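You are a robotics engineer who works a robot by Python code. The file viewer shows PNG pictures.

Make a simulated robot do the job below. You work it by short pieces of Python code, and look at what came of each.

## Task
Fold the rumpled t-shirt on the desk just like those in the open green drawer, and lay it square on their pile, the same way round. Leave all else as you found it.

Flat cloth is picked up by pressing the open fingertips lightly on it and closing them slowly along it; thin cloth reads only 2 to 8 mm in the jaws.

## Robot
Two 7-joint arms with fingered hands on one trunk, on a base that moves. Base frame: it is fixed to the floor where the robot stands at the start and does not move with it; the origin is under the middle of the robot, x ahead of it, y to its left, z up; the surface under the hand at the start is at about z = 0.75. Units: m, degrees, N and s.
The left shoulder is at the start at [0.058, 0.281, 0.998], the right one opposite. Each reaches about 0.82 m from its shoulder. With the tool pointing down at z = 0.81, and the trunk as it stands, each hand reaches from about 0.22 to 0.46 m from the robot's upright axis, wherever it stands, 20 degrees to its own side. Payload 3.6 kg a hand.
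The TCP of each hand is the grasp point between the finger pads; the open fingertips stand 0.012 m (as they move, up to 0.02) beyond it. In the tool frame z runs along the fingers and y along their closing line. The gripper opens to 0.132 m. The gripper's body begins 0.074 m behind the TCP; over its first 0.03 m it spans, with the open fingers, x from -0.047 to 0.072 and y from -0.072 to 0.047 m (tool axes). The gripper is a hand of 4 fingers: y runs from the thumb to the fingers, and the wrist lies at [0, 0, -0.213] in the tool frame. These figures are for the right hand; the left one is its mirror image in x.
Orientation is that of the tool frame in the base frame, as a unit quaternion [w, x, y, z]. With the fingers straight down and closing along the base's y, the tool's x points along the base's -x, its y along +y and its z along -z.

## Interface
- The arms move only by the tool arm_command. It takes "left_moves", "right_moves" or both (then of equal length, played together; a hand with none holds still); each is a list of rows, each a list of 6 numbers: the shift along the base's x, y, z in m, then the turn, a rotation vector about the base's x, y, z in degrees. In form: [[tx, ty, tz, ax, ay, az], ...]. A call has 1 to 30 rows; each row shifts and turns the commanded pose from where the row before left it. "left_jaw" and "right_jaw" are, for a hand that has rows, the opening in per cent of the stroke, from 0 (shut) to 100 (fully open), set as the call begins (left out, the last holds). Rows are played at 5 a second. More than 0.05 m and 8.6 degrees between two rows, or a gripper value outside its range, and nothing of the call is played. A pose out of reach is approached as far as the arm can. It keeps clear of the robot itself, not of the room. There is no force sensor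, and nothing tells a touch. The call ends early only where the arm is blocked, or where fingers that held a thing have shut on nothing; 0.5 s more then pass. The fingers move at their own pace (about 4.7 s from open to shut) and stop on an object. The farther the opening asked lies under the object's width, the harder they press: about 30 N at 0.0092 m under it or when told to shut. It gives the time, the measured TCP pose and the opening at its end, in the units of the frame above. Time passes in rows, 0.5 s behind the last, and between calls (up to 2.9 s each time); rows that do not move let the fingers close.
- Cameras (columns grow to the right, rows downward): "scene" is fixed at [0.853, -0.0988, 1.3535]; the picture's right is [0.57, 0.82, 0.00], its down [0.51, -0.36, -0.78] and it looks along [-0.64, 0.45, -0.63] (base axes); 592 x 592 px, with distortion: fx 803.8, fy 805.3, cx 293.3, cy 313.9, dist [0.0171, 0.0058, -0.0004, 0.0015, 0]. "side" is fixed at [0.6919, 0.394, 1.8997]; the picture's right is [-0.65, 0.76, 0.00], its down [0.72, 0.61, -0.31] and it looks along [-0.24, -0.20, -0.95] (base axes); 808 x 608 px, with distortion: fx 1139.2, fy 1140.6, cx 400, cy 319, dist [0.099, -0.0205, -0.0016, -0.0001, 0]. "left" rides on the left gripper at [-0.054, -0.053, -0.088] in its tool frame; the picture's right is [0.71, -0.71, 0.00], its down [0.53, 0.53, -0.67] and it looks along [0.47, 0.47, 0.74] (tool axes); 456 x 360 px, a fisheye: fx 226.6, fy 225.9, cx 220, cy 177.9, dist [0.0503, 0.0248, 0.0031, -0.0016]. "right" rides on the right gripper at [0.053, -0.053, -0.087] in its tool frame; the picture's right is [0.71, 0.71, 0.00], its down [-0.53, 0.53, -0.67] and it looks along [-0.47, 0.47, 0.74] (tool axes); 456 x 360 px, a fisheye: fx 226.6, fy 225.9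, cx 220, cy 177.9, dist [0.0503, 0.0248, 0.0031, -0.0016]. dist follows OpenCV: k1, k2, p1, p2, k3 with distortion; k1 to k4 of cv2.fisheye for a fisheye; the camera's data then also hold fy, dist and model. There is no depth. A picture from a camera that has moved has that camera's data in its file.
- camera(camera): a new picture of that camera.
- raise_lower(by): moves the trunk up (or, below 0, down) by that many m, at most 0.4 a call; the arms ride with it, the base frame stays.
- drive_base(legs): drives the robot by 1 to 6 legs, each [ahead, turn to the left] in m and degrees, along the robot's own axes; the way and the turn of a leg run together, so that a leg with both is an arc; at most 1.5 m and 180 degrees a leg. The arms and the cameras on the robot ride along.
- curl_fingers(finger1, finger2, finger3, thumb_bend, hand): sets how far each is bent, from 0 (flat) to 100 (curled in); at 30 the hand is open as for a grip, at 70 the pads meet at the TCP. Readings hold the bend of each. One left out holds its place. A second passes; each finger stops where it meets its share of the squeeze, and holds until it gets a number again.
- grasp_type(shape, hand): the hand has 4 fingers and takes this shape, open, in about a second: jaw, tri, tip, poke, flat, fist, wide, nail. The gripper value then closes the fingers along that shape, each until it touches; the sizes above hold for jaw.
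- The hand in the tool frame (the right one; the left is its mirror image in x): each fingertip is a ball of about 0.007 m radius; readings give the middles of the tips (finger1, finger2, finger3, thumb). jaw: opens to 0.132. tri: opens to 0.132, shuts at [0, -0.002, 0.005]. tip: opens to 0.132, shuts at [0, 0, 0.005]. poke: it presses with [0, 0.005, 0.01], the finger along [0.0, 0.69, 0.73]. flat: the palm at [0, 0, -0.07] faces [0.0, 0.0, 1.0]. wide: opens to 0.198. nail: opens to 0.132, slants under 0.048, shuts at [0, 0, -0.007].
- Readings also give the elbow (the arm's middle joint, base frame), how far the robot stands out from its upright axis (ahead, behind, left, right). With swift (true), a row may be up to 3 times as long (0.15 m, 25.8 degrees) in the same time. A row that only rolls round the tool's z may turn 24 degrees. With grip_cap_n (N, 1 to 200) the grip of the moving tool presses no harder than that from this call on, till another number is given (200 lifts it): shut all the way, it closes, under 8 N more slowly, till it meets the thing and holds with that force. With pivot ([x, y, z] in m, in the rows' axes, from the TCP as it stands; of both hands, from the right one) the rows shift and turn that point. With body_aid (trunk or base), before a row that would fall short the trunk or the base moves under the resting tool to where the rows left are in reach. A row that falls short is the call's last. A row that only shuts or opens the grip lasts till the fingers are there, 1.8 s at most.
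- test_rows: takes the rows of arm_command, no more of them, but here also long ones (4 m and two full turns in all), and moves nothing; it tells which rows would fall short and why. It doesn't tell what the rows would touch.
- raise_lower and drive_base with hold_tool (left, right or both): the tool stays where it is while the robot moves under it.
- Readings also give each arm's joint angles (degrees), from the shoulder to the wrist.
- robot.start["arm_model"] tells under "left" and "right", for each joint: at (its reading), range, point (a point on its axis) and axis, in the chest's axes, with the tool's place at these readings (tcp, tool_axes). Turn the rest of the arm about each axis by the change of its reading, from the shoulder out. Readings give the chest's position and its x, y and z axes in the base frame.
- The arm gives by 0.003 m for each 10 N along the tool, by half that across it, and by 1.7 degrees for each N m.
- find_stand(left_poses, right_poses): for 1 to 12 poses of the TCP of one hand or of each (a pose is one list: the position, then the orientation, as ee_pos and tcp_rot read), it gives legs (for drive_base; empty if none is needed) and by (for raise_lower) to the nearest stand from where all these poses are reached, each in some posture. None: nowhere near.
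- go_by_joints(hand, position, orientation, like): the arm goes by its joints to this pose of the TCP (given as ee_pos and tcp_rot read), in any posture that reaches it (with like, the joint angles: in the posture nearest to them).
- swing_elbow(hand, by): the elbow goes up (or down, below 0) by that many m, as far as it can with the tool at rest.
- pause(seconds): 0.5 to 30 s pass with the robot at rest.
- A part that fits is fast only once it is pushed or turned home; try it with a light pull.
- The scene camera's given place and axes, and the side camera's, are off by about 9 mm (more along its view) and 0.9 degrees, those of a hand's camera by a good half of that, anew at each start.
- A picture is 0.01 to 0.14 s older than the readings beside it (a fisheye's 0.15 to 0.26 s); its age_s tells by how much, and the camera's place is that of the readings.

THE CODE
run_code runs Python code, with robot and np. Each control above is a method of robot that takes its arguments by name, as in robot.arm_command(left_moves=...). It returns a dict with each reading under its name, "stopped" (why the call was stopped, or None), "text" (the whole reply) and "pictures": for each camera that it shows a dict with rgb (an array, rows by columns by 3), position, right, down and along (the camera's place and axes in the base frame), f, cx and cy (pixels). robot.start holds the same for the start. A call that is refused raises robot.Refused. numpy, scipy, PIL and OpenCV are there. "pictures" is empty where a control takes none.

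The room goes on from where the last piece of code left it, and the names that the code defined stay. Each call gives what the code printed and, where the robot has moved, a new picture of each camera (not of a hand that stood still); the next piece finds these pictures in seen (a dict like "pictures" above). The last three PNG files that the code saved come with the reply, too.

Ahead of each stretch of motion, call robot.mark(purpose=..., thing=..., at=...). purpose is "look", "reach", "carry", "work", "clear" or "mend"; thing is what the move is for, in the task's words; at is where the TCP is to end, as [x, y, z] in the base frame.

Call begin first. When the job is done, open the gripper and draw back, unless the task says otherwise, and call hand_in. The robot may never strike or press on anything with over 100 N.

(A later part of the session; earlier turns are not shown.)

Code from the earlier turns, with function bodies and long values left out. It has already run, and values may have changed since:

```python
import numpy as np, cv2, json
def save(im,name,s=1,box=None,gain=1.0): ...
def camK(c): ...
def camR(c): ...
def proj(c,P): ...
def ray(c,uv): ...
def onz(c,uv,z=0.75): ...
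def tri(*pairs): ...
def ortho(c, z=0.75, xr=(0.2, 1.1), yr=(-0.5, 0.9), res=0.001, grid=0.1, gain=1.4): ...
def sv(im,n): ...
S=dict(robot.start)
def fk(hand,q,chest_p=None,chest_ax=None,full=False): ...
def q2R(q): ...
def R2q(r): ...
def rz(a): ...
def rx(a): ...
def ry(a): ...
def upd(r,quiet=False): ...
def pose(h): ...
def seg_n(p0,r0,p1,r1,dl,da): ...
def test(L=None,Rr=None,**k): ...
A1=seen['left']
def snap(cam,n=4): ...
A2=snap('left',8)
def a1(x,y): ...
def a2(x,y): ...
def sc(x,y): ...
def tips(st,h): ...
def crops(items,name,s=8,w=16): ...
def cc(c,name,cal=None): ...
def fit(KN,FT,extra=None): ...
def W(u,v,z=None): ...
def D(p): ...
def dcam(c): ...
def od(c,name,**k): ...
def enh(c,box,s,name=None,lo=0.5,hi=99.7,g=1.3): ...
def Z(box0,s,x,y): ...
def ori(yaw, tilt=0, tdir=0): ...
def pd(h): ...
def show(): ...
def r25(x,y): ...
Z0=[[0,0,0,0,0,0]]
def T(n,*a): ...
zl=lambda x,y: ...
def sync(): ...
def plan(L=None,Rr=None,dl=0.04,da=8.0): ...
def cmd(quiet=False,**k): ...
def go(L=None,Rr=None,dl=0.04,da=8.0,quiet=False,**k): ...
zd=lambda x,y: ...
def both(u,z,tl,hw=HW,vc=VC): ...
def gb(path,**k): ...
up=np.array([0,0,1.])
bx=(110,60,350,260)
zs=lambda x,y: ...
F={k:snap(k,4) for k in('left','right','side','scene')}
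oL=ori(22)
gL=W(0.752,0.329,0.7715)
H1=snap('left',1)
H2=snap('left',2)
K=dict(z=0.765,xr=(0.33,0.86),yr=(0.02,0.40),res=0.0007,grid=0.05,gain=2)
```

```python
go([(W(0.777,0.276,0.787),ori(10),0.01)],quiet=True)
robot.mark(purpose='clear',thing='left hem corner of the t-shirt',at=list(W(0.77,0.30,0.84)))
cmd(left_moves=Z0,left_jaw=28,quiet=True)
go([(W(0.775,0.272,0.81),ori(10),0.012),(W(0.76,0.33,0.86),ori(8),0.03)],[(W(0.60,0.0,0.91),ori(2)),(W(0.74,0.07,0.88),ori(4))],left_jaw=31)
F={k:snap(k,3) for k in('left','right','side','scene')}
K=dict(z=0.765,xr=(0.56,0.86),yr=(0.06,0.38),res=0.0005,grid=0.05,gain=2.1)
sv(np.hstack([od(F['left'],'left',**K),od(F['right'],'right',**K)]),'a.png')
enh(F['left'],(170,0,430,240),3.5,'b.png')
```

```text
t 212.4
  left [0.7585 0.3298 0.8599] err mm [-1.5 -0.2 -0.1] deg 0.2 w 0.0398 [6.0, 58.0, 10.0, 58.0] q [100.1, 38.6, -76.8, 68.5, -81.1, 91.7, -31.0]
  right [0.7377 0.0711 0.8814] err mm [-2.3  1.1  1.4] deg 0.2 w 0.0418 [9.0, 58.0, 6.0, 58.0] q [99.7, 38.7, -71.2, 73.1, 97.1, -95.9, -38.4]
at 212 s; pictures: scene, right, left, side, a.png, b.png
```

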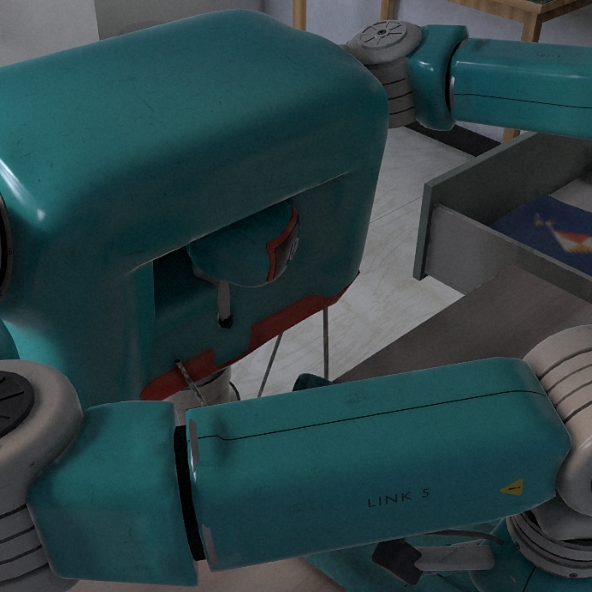

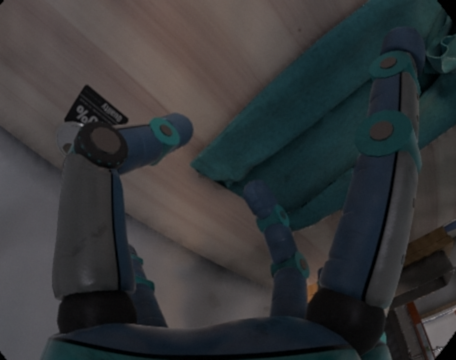

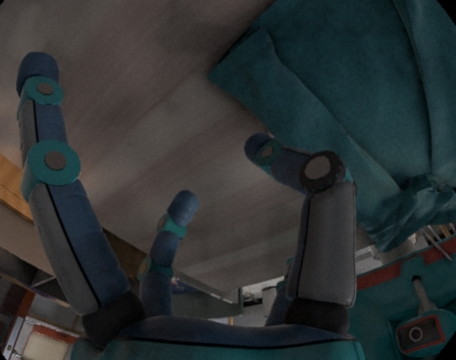

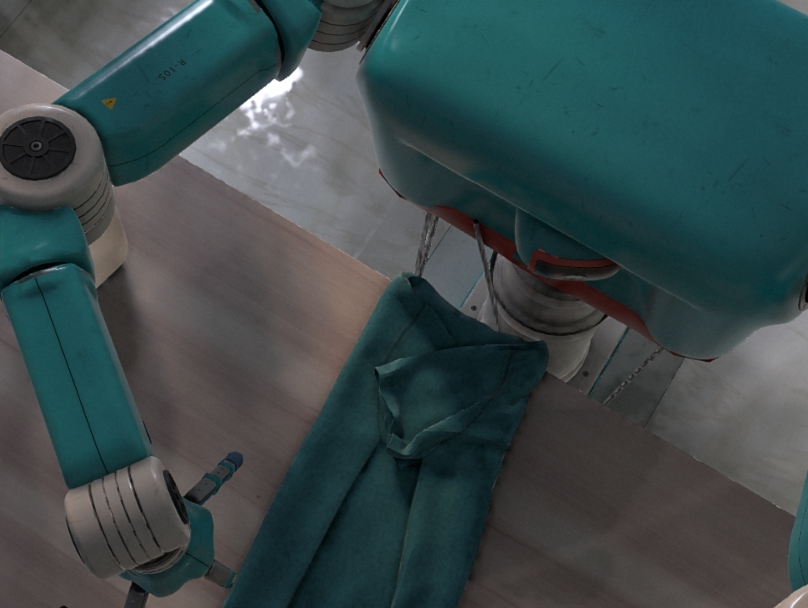

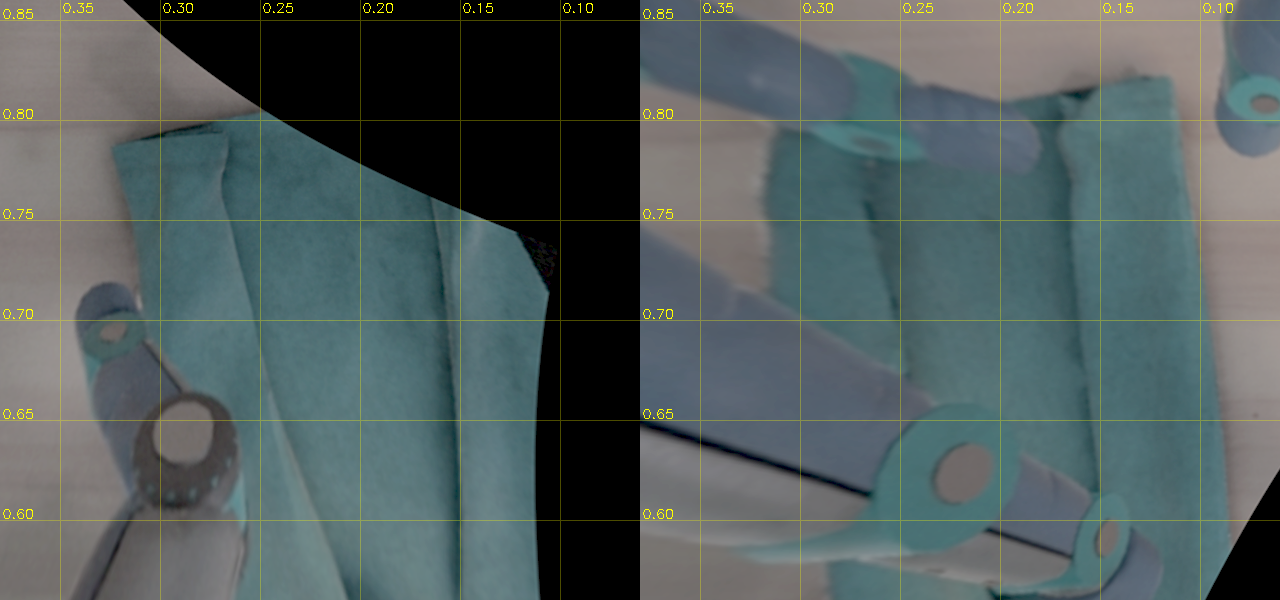

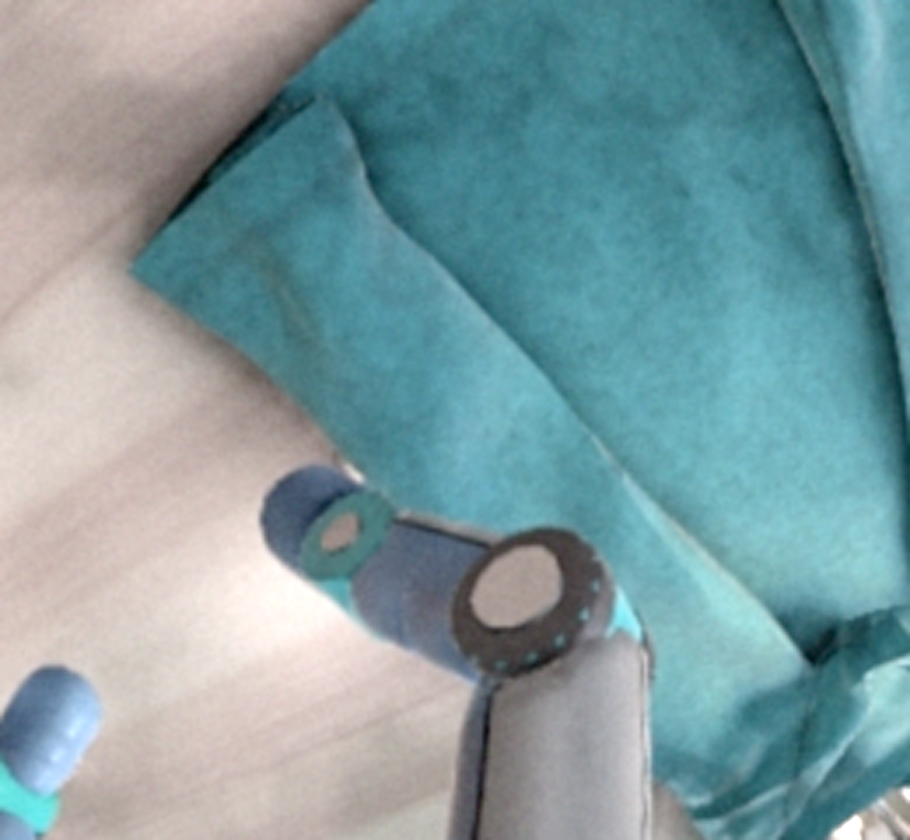

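```python
import inspect
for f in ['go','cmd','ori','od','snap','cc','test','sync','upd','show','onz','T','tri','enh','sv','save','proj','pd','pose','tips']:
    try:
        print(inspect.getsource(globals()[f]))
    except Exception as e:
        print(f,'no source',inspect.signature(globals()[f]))
show()
ps=snap('scene',3); pi=snap('side',3)
print(type(ps))
```

```text
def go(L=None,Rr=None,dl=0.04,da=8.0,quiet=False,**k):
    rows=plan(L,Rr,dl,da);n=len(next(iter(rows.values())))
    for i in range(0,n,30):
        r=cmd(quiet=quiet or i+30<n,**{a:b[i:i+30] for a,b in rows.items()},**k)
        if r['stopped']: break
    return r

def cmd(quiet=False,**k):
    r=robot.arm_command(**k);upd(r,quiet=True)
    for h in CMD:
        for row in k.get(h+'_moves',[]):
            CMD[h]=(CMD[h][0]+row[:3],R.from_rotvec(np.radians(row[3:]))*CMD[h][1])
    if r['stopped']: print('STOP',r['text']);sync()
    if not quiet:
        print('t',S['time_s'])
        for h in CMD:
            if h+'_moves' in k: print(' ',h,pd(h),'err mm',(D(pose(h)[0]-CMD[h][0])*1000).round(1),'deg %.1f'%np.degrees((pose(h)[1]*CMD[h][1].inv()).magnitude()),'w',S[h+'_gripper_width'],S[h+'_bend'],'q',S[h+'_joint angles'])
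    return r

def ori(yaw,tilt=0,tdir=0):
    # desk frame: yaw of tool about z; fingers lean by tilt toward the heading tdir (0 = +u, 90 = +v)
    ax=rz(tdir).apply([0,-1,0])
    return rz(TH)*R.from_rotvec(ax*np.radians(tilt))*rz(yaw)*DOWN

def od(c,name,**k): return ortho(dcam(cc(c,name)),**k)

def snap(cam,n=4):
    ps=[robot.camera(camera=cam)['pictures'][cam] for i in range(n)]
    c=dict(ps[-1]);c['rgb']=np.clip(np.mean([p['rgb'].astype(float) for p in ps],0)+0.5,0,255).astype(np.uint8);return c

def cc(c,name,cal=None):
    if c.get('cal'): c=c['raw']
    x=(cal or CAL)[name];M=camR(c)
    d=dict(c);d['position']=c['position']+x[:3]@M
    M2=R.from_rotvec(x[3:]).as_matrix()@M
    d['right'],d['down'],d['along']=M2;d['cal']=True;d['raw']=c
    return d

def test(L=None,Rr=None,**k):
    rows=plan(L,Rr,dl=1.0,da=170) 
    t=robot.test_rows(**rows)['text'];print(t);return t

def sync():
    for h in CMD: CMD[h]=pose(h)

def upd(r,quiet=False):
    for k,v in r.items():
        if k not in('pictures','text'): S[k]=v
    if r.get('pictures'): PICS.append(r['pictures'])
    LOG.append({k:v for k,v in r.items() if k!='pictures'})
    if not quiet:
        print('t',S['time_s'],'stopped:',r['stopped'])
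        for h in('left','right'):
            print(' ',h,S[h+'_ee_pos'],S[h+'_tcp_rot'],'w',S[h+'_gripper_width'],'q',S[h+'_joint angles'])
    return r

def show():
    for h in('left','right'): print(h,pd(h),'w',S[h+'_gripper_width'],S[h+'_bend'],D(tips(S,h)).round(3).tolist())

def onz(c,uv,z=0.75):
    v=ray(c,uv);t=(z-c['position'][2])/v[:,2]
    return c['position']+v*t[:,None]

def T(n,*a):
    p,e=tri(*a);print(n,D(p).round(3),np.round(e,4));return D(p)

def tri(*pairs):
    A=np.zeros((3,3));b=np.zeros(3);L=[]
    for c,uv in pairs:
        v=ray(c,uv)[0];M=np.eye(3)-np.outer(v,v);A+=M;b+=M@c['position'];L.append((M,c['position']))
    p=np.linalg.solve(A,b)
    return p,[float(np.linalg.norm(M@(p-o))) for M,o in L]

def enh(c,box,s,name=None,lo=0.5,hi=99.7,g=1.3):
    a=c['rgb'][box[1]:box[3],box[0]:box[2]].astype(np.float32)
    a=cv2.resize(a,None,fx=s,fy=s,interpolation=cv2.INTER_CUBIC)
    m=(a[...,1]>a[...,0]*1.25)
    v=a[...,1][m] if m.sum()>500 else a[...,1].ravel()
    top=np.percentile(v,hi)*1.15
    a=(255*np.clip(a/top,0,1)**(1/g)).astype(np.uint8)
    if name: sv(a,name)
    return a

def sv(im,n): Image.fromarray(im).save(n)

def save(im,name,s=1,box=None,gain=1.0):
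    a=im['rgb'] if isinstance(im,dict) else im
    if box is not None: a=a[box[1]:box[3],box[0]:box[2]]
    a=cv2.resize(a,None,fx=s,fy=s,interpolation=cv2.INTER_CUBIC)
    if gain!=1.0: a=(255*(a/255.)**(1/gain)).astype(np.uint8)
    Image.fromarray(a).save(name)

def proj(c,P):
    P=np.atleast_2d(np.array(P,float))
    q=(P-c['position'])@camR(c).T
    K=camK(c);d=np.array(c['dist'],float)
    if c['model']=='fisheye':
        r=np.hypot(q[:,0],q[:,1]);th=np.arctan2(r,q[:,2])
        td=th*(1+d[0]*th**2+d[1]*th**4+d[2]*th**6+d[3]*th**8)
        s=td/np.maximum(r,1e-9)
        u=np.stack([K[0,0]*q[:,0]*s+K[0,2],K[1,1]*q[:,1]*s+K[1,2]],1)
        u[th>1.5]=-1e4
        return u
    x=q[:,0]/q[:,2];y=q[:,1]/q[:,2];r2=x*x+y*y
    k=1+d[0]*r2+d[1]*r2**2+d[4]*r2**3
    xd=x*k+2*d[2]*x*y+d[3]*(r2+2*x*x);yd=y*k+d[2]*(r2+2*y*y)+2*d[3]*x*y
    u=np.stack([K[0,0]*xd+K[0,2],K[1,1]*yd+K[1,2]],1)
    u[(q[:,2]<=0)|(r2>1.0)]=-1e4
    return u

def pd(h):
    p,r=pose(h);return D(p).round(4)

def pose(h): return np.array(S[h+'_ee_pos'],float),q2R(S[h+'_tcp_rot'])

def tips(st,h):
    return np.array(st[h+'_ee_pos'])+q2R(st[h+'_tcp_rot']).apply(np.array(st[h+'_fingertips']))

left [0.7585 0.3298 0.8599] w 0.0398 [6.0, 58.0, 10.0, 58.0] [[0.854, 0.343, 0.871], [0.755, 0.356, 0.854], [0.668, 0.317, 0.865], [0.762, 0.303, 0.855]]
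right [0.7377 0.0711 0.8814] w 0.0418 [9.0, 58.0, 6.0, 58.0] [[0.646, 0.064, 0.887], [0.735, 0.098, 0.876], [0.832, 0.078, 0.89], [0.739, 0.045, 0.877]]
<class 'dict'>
at 212 s; pictures: none, as the robot has not moved
```

```python
pl=snap('left',3); pr=snap('right',3)
a=od(pi,'side',z=0.755,xr=(0.28,0.95),yr=(-0.1,0.5),res=0.001,gain=1.4)
b=od(ps,'scene',z=0.755,xr=(0.28,0.95),yr=(-0.1,0.5),res=0.001,gain=1.4)
sv(np.hstack([a,b]),'a.png')
sv(np.hstack([cv2.resize(pl['rgb'],None,fx=1.6,fy=1.6),cv2.resize(pr['rgb'],None,fx=1.6,fy=1.6)]),'b.png')
save(ps,'c.png',1.6,gain=1.3)
```

```text
at 212 s; pictures: a.png, b.png, c.png
```

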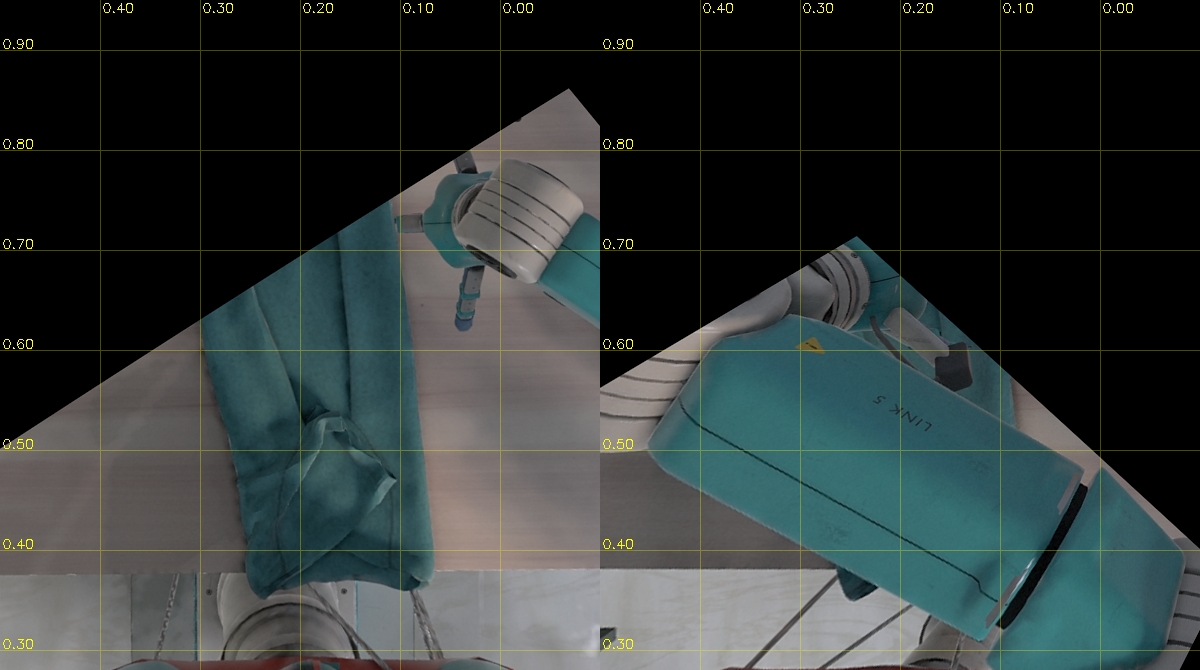

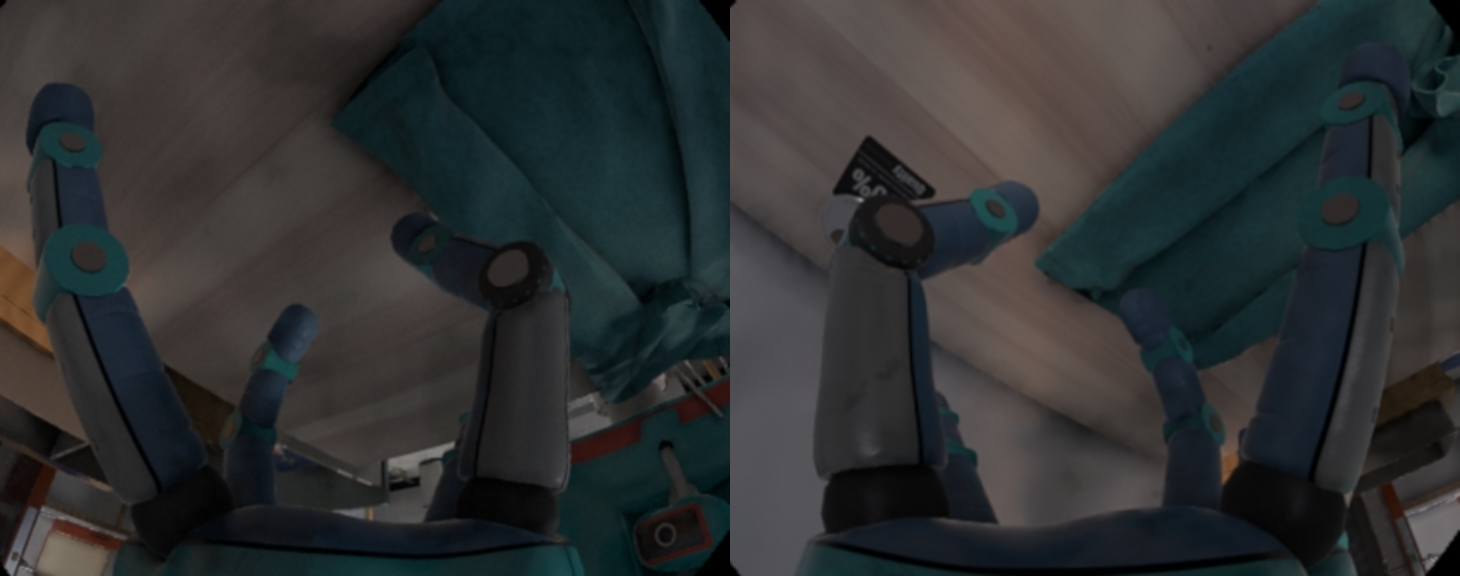

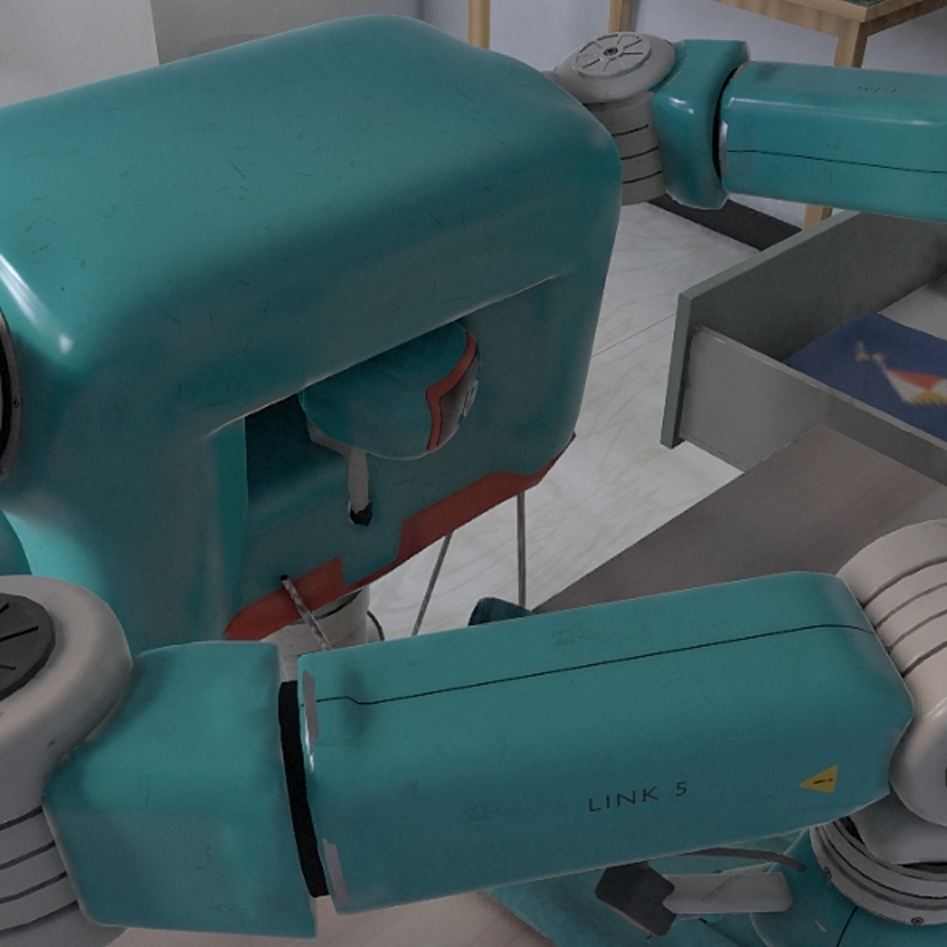

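```python
print(type(A1), A1.keys() if isinstance(A1,dict) else None)
def g(c): return c if 'rgb' in c else c['left']
a=od(g(A1),'left',z=0.656,xr=(0.15,0.52),yr=(0.70,1.05),res=0.0006,gain=1.6,grid=0.05)
b=od(g(A2),'left',z=0.656,xr=(0.15,0.52),yr=(0.70,1.05),res=0.0006,gain=1.6,grid=0.05)
sv(np.hstack([a,b]),'a.png')
a=od(pl,'left',z=0.754,xr=(0.5,0.9),yr=(0.03,0.4),res=0.0006,gain=1.8,grid=0.05)
b=od(pr,'right',z=0.754,xr=(0.5,0.9),yr=(0.03,0.4),res=0.0006,gain=1.8,grid=0.05)
sv(np.hstack([a,b]),'b.png')
sv(od(pi,'side',z=0.755,xr=(0.32,0.76),yr=(0.02,0.35),res=0.0004,gain=1.6,grid=0.05),'c.png')
```

```text
<class 'dict'> dict_keys(['position', 'right', 'down', 'along', 'f', 'cx', 'cy', 'fy', 'dist', 'model', 'age_s', 'rgb'])
at 212 s; pictures: a.png, b.png, c.png
```

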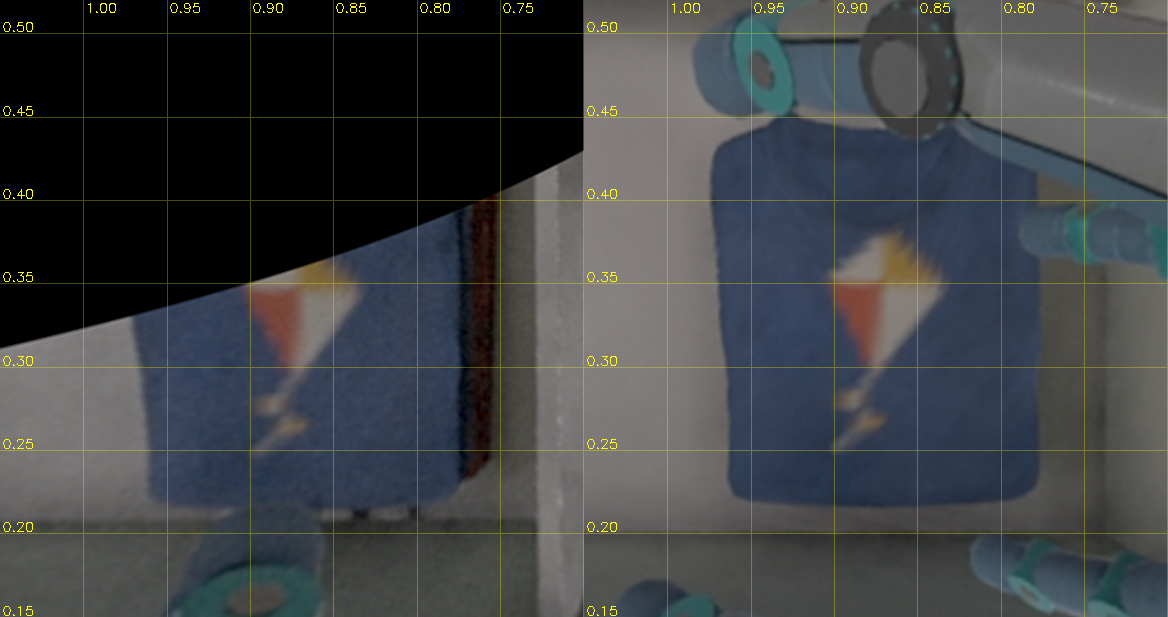

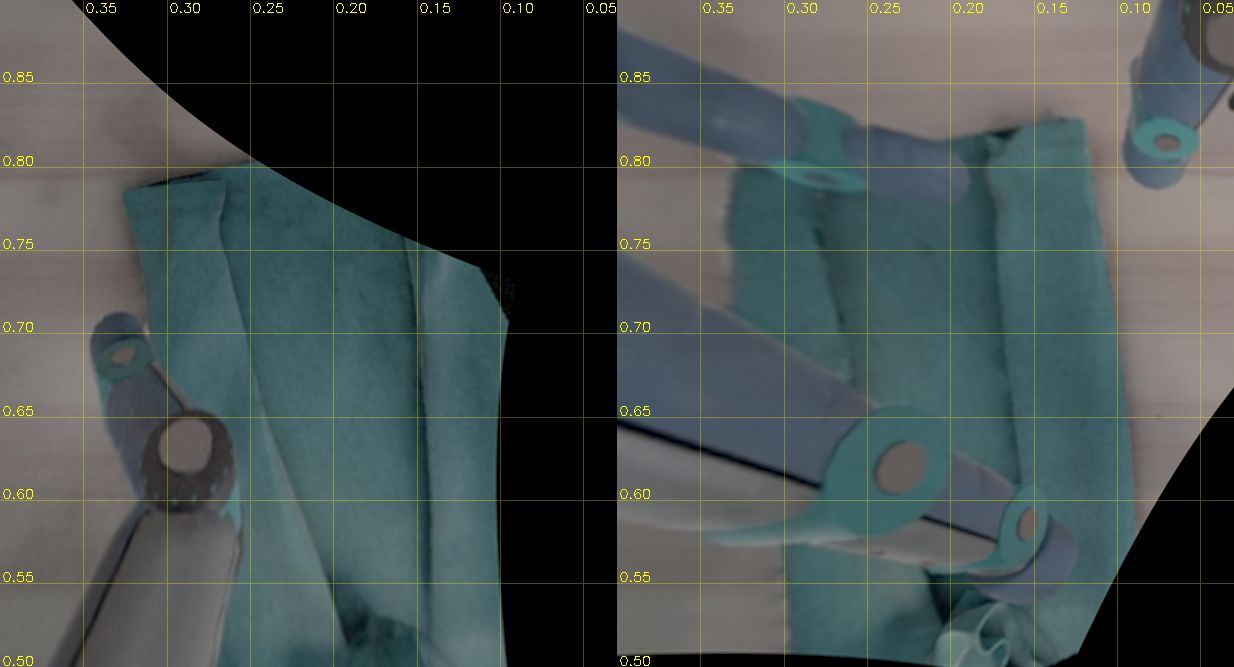

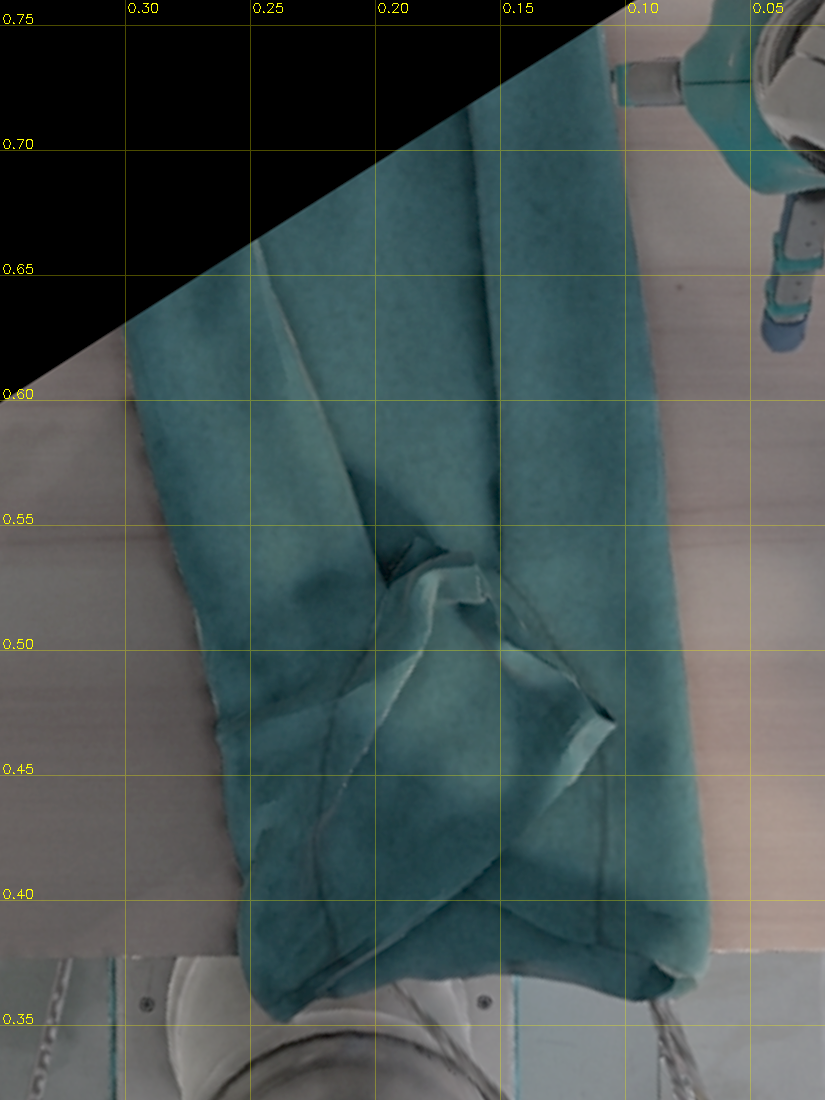

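```python
sync()
print({k:S[k] for k in S if 'base' in k or 'chest' in k or 'trunk' in k})
for tl in (0,4,7):
    print(tl)
    test([(W(0.770,0.3165,0.80),ori(11)),(W(0.770,0.3165,0.763),ori(11))],[(W(0.810,0.123,0.80),ori(7,tl,7)),(W(0.810,0.123,0.763),ori(7,tl,7))])
print(D(cc(pl,'left')['position']),D(cc(pr,'right')['position']))
save(pl,'a.png',4,box=(170,0,400,200),gain=1.8)
save(pr,'b.png',4,box=(150,80,380,280),gain=1.8)
```

```text
{'trunk travel left (down, up)': [-0.273, 0.403], 'chest position': [0.1789, 0.2228, 0.9953], 'chest axes': [[0.9831, 0.1397, -0.1183], [-0.1407, 0.9901, 0.0001], [0.1171, 0.0165, 0.993]]}
0
every row is in reach
left fingertips at the last pose, as now bent (base frame): [[0.807, 0.456, 0.773], [0.707, 0.45, 0.757], [0.63, 0.394, 0.768], [0.725, 0.399, 0.758]]
right fingertips at the last pose, as now bent (base frame): [[0.696, 0.215, 0.769], [0.777, 0.265, 0.758], [0.876, 0.264, 0.772], [0.791, 0.213, 0.758]]
4
every row is in reach
left fingertips at the last pose, as now bent (base frame): [[0.807, 0.456, 0.773], [0.707, 0.45, 0.757], [0.63, 0.394, 0.768], [0.725, 0.399, 0.758]]
right fingertips at the last pose, as now bent (base frame): [[0.695, 0.215, 0.763], [0.778, 0.265, 0.758], [0.875, 0.263, 0.779], [0.792, 0.213, 0.758]]
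7
every row is in reach
left fingertips at the last pose, as now bent (base frame): [[0.807, 0.456, 0.773], [0.707, 0.45, 0.757], [0.63, 0.394, 0.768], [0.725, 0.399, 0.758]]
right fingertips at the last pose, as now bent (base frame): [[0.695, 0.215, 0.758], [0.778, 0.265, 0.758], [0.874, 0.263, 0.784], [0.792, 0.213, 0.758]]
[0.82067441 0.28247883 0.94561582] [0.69269926 0.01982975 0.96490376]
at 212 s; pictures: scene, side, a.png, b.png
```

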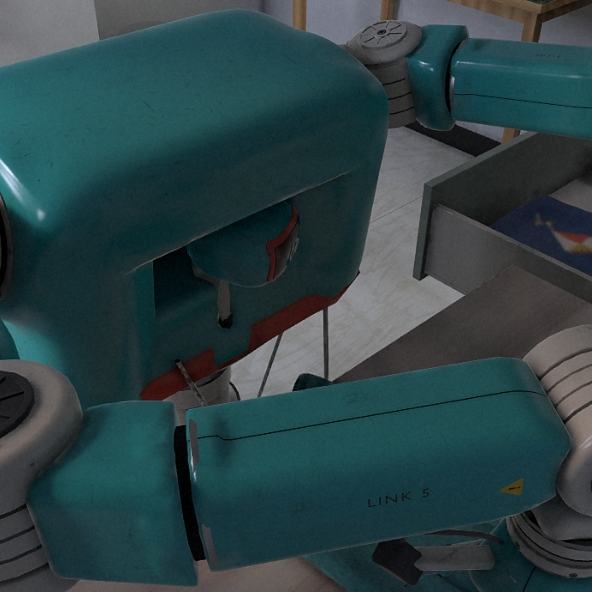

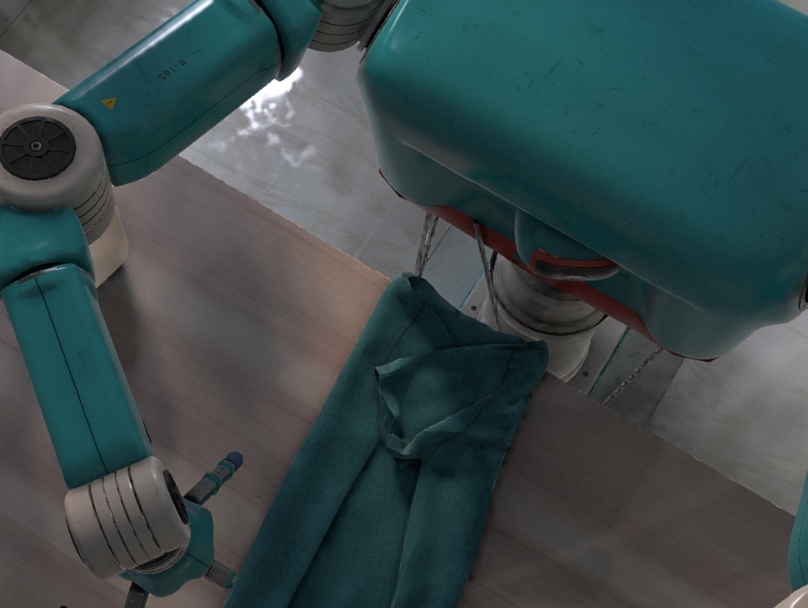

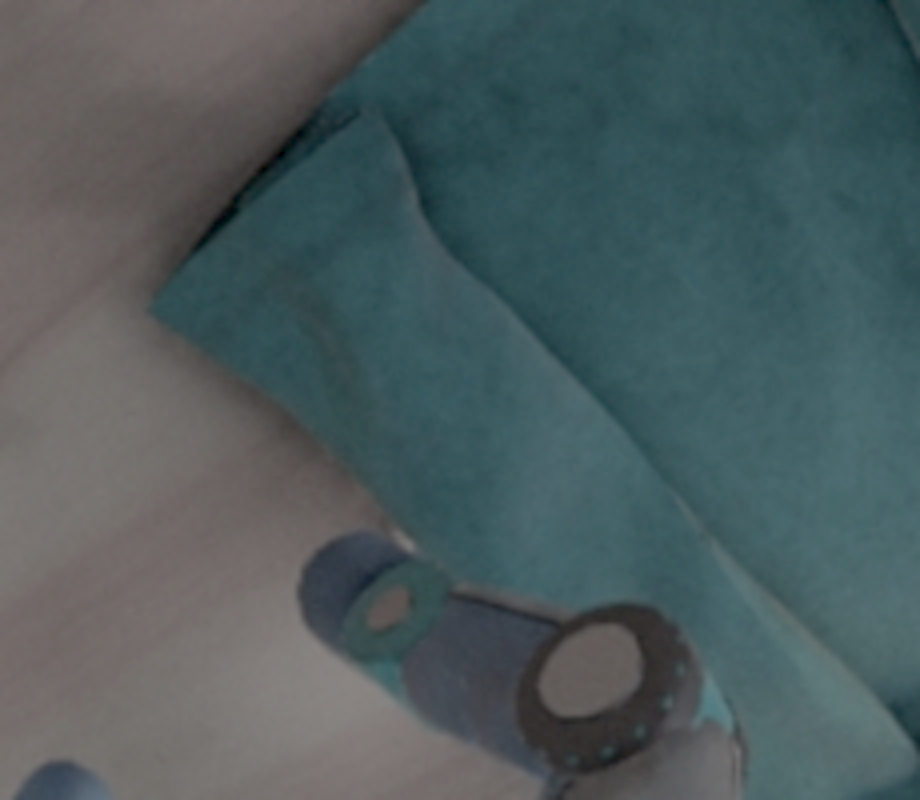

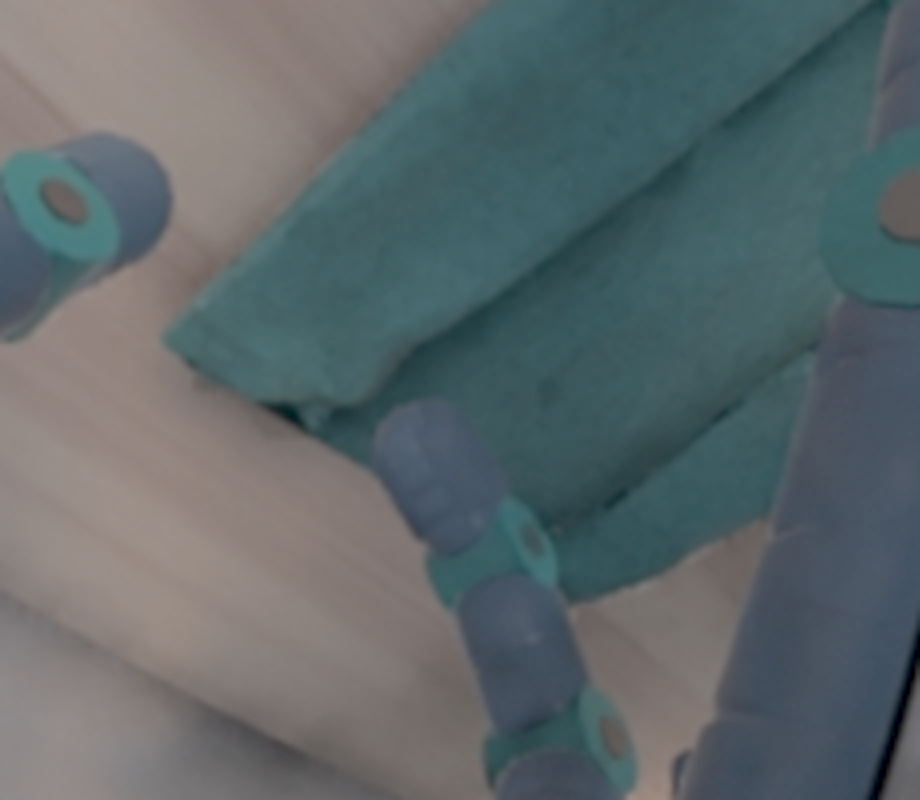

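```python
show()
robot.mark(purpose='reach',thing='hem corners of the t-shirt',at=[float(x) for x in W(0.770,0.3165,0.763)])
r=go([(W(0.770,0.3165,0.795),ori(11))],[(W(0.806,0.121,0.795),ori(7))],dl=0.03)
pl1=snap('left',3); pr1=snap('right',3)
a=od(pl1,'left',z=0.757,xr=(0.70,0.87),yr=(0.22,0.39),res=0.0003,gain=1.8,grid=0.02)
b=od(pr1,'right',z=0.757,xr=(0.70,0.87),yr=(0.06,0.23),res=0.0003,gain=1.8,grid=0.02)
sv(np.hstack([a,b]),'a.png')
save(pl1,'b.png',4,box=(130,0,360,200),gain=1.8)
save(pr1,'c.png',4,box=(110,20,340,220),gain=1.8)
show()
```

```text
left [0.7585 0.3298 0.8599] w 0.0398 [6.0, 58.0, 10.0, 58.0] [[0.854, 0.343, 0.871], [0.755, 0.356, 0.854], [0.668, 0.317, 0.865], [0.762, 0.303, 0.855]]
right [0.7377 0.0711 0.8814] w 0.0418 [9.0, 58.0, 6.0, 58.0] [[0.646, 0.064, 0.887], [0.735, 0.098, 0.876], [0.832, 0.078, 0.89], [0.739, 0.045, 0.877]]
t 213.9
  left [0.7697 0.3159 0.7947] err mm [-0.3 -0.6 -0.3] deg 0.4 w 0.0398 [6.0, 58.0, 10.0, 58.0] q [95.2, 33.8, -79.1, 64.6, -84.7, 85.6, -29.1]
  right [0.8067 0.1213 0.795 ] err mm [ 0.7  0.3 -0. ] deg 0.3 w 0.0418 [9.0, 58.0, 6.0, 58.0] q [97.8, 14.5, -74.1, 32.1, 90.9, -89.5, -60.1]
left [0.7697 0.3159 0.7947] w 0.0398 [6.0, 58.0, 10.0, 58.0] [[0.864, 0.334, 0.806], [0.765, 0.342, 0.789], [0.68, 0.299, 0.799], [0.775, 0.289, 0.79]]
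right [0.8067 0.1213 0.795 ] w 0.0418 [9.0, 58.0, 6.0, 58.0] [[0.716, 0.11, 0.801], [0.803, 0.148, 0.79], [0.901, 0.132, 0.804], [0.809, 0.095, 0.791]]
at 214 s; pictures: scene, right, left, side, a.png, b.png, c.png
```

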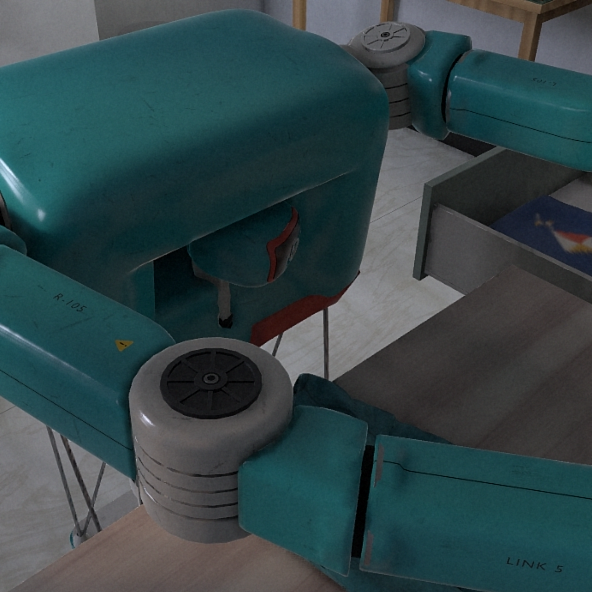

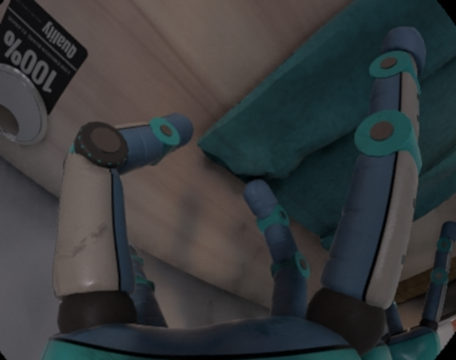

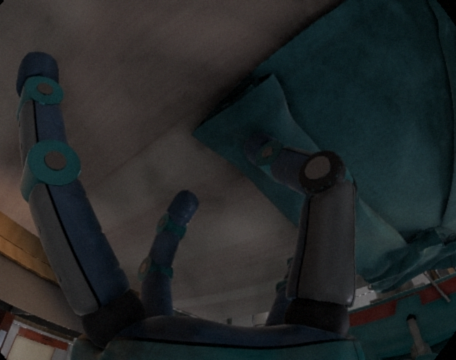

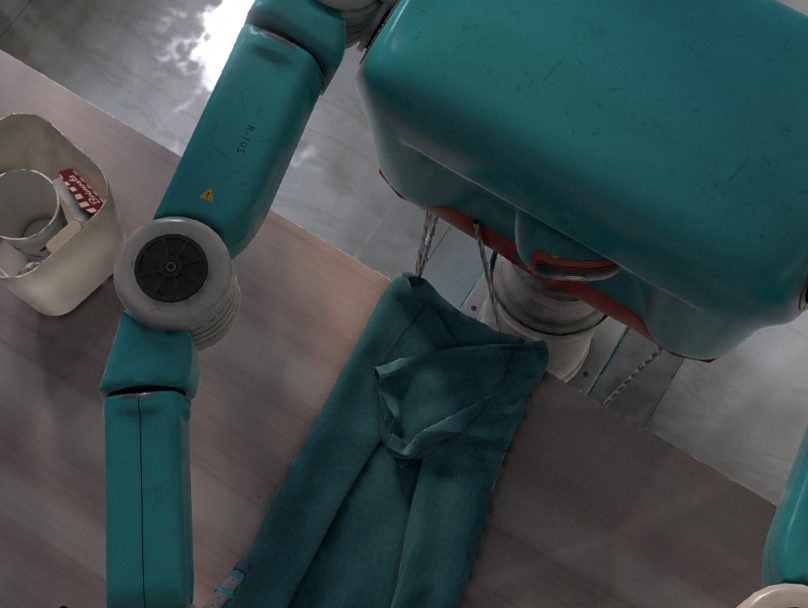

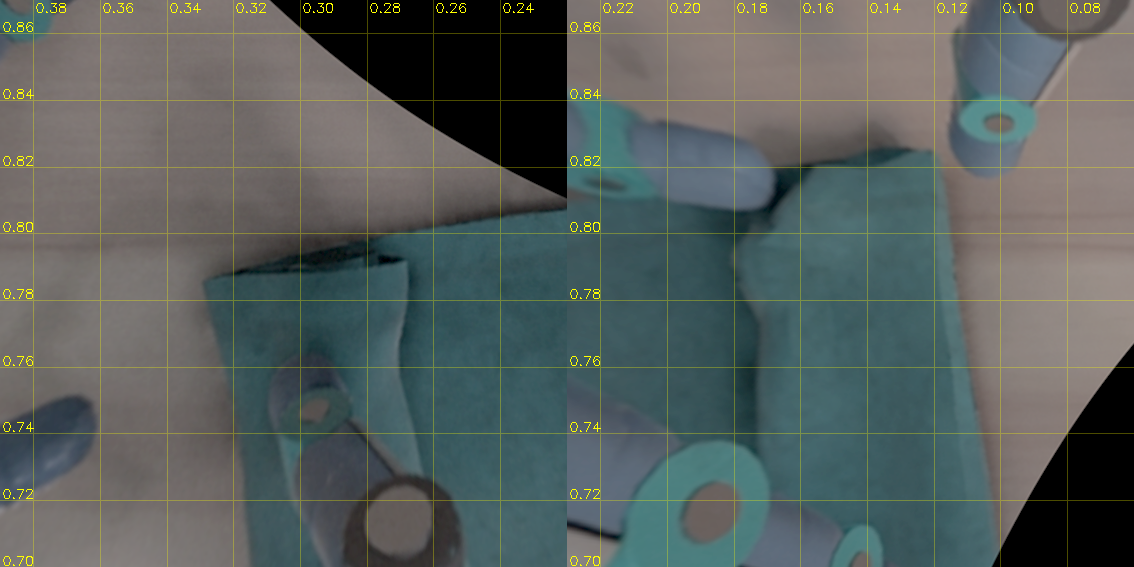

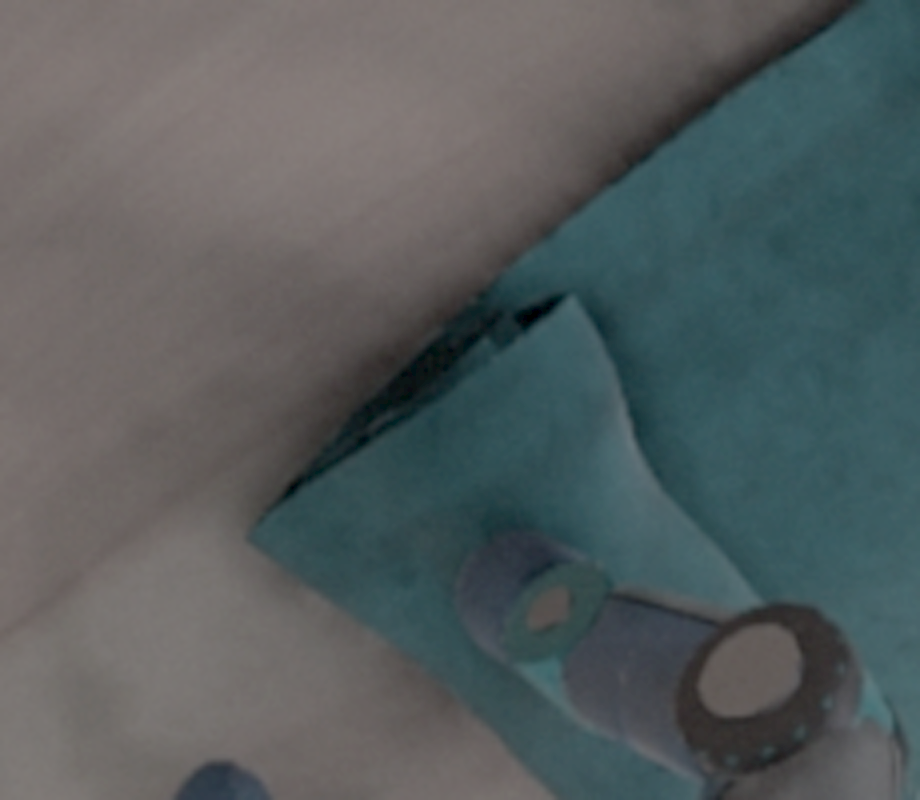

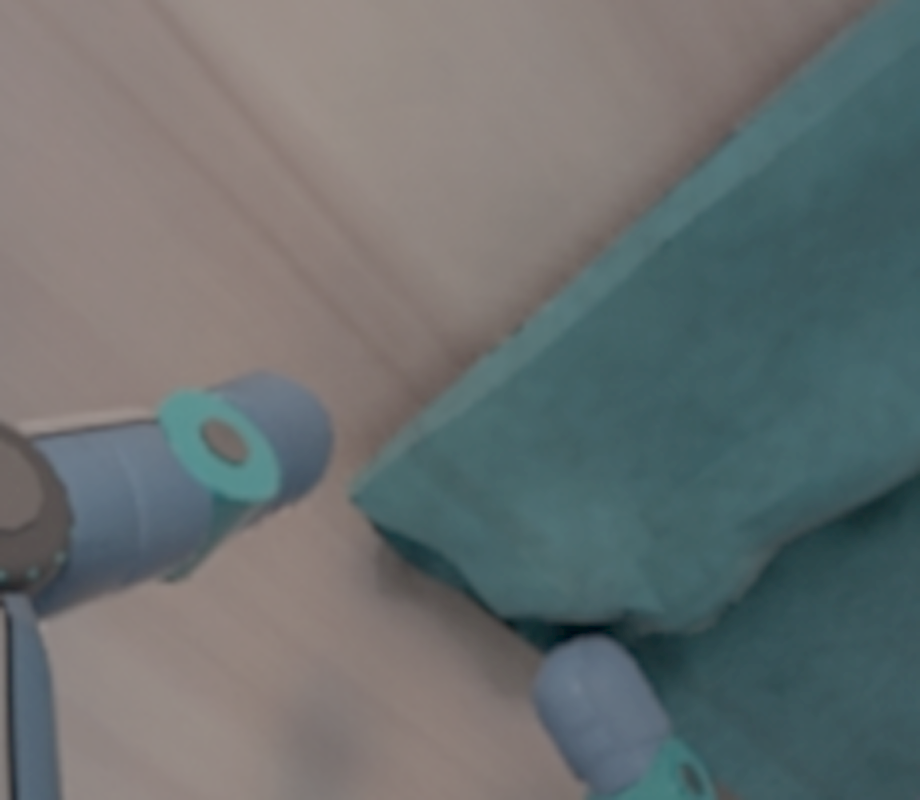

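```python
T('L',(cc(pl,'left'),(207.1,77.1)),(cc(pl1,'left'),(191.4,134.6)))
T('R',(cc(pr,'right'),(190.4,164.6)),(cc(pr1,'right'),(197.4,143.9)))
for z in (0.755,0.76,0.765):
    print(z,D(onz(cc(pl1,'left'),[(191.4,134.6)],z)).round(4),D(onz(cc(pr1,'right'),[(197.4,143.9)],z)).round(4))
print(S['left_elbow'] if 'left_elbow' in S else [k for k in S])
```

```text
L [0.787 0.325 0.764] [0.0013 0.0013]
R [0.82  0.116 0.767] [0.0007 0.0007]
0.755 [[0.7845 0.3301 0.755 ]] [[0.8255 0.1215 0.755 ]]
0.76 [[0.7865 0.3279 0.76  ]] [[0.823  0.1194 0.76  ]]
0.765 [[0.7884 0.3256 0.765 ]] [[0.8206 0.1173 0.765 ]]
[0.48, 0.595, 1.027]
at 214 s; pictures: none, as the robot has not moved
```

```python
r=go([(W(0.7715,0.3148,0.775),ori(11),0.02),(W(0.7715,0.3148,0.7635),ori(11),0.006)],[(W(0.8035,0.1228,0.775),ori(7),0.02),(W(0.8035,0.1228,0.7635),ori(7),0.006)])
pl2=snap('left',2); pr2=snap('right',2)
sv(np.hstack([enh(pl2,(110,40,340,260),3,g=1.5),enh(pr2,(110,40,340,260),3,g=1.5)]),'a.png')
```

```text
t 215.4
  left [0.7715 0.3131 0.7685] err mm [-0.  -1.7  5. ] deg 0.9 w 0.0408 [6.0, 58.0, 10.0, 57.0] q [92.9, 32.3, -79.8, 63.1, -86.0, 82.9, -29.7]
  right [0.8031 0.1239 0.7658] err mm [-0.4  1.1  2.3] deg 0.3 w 0.0425 [9.0, 59.0, 6.0, 58.0] q [94.9, 14.1, -74.3, 33.5, 89.4, -86.7, -59.0]
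at 215 s; pictures: scene, right, left, side, a.png
```

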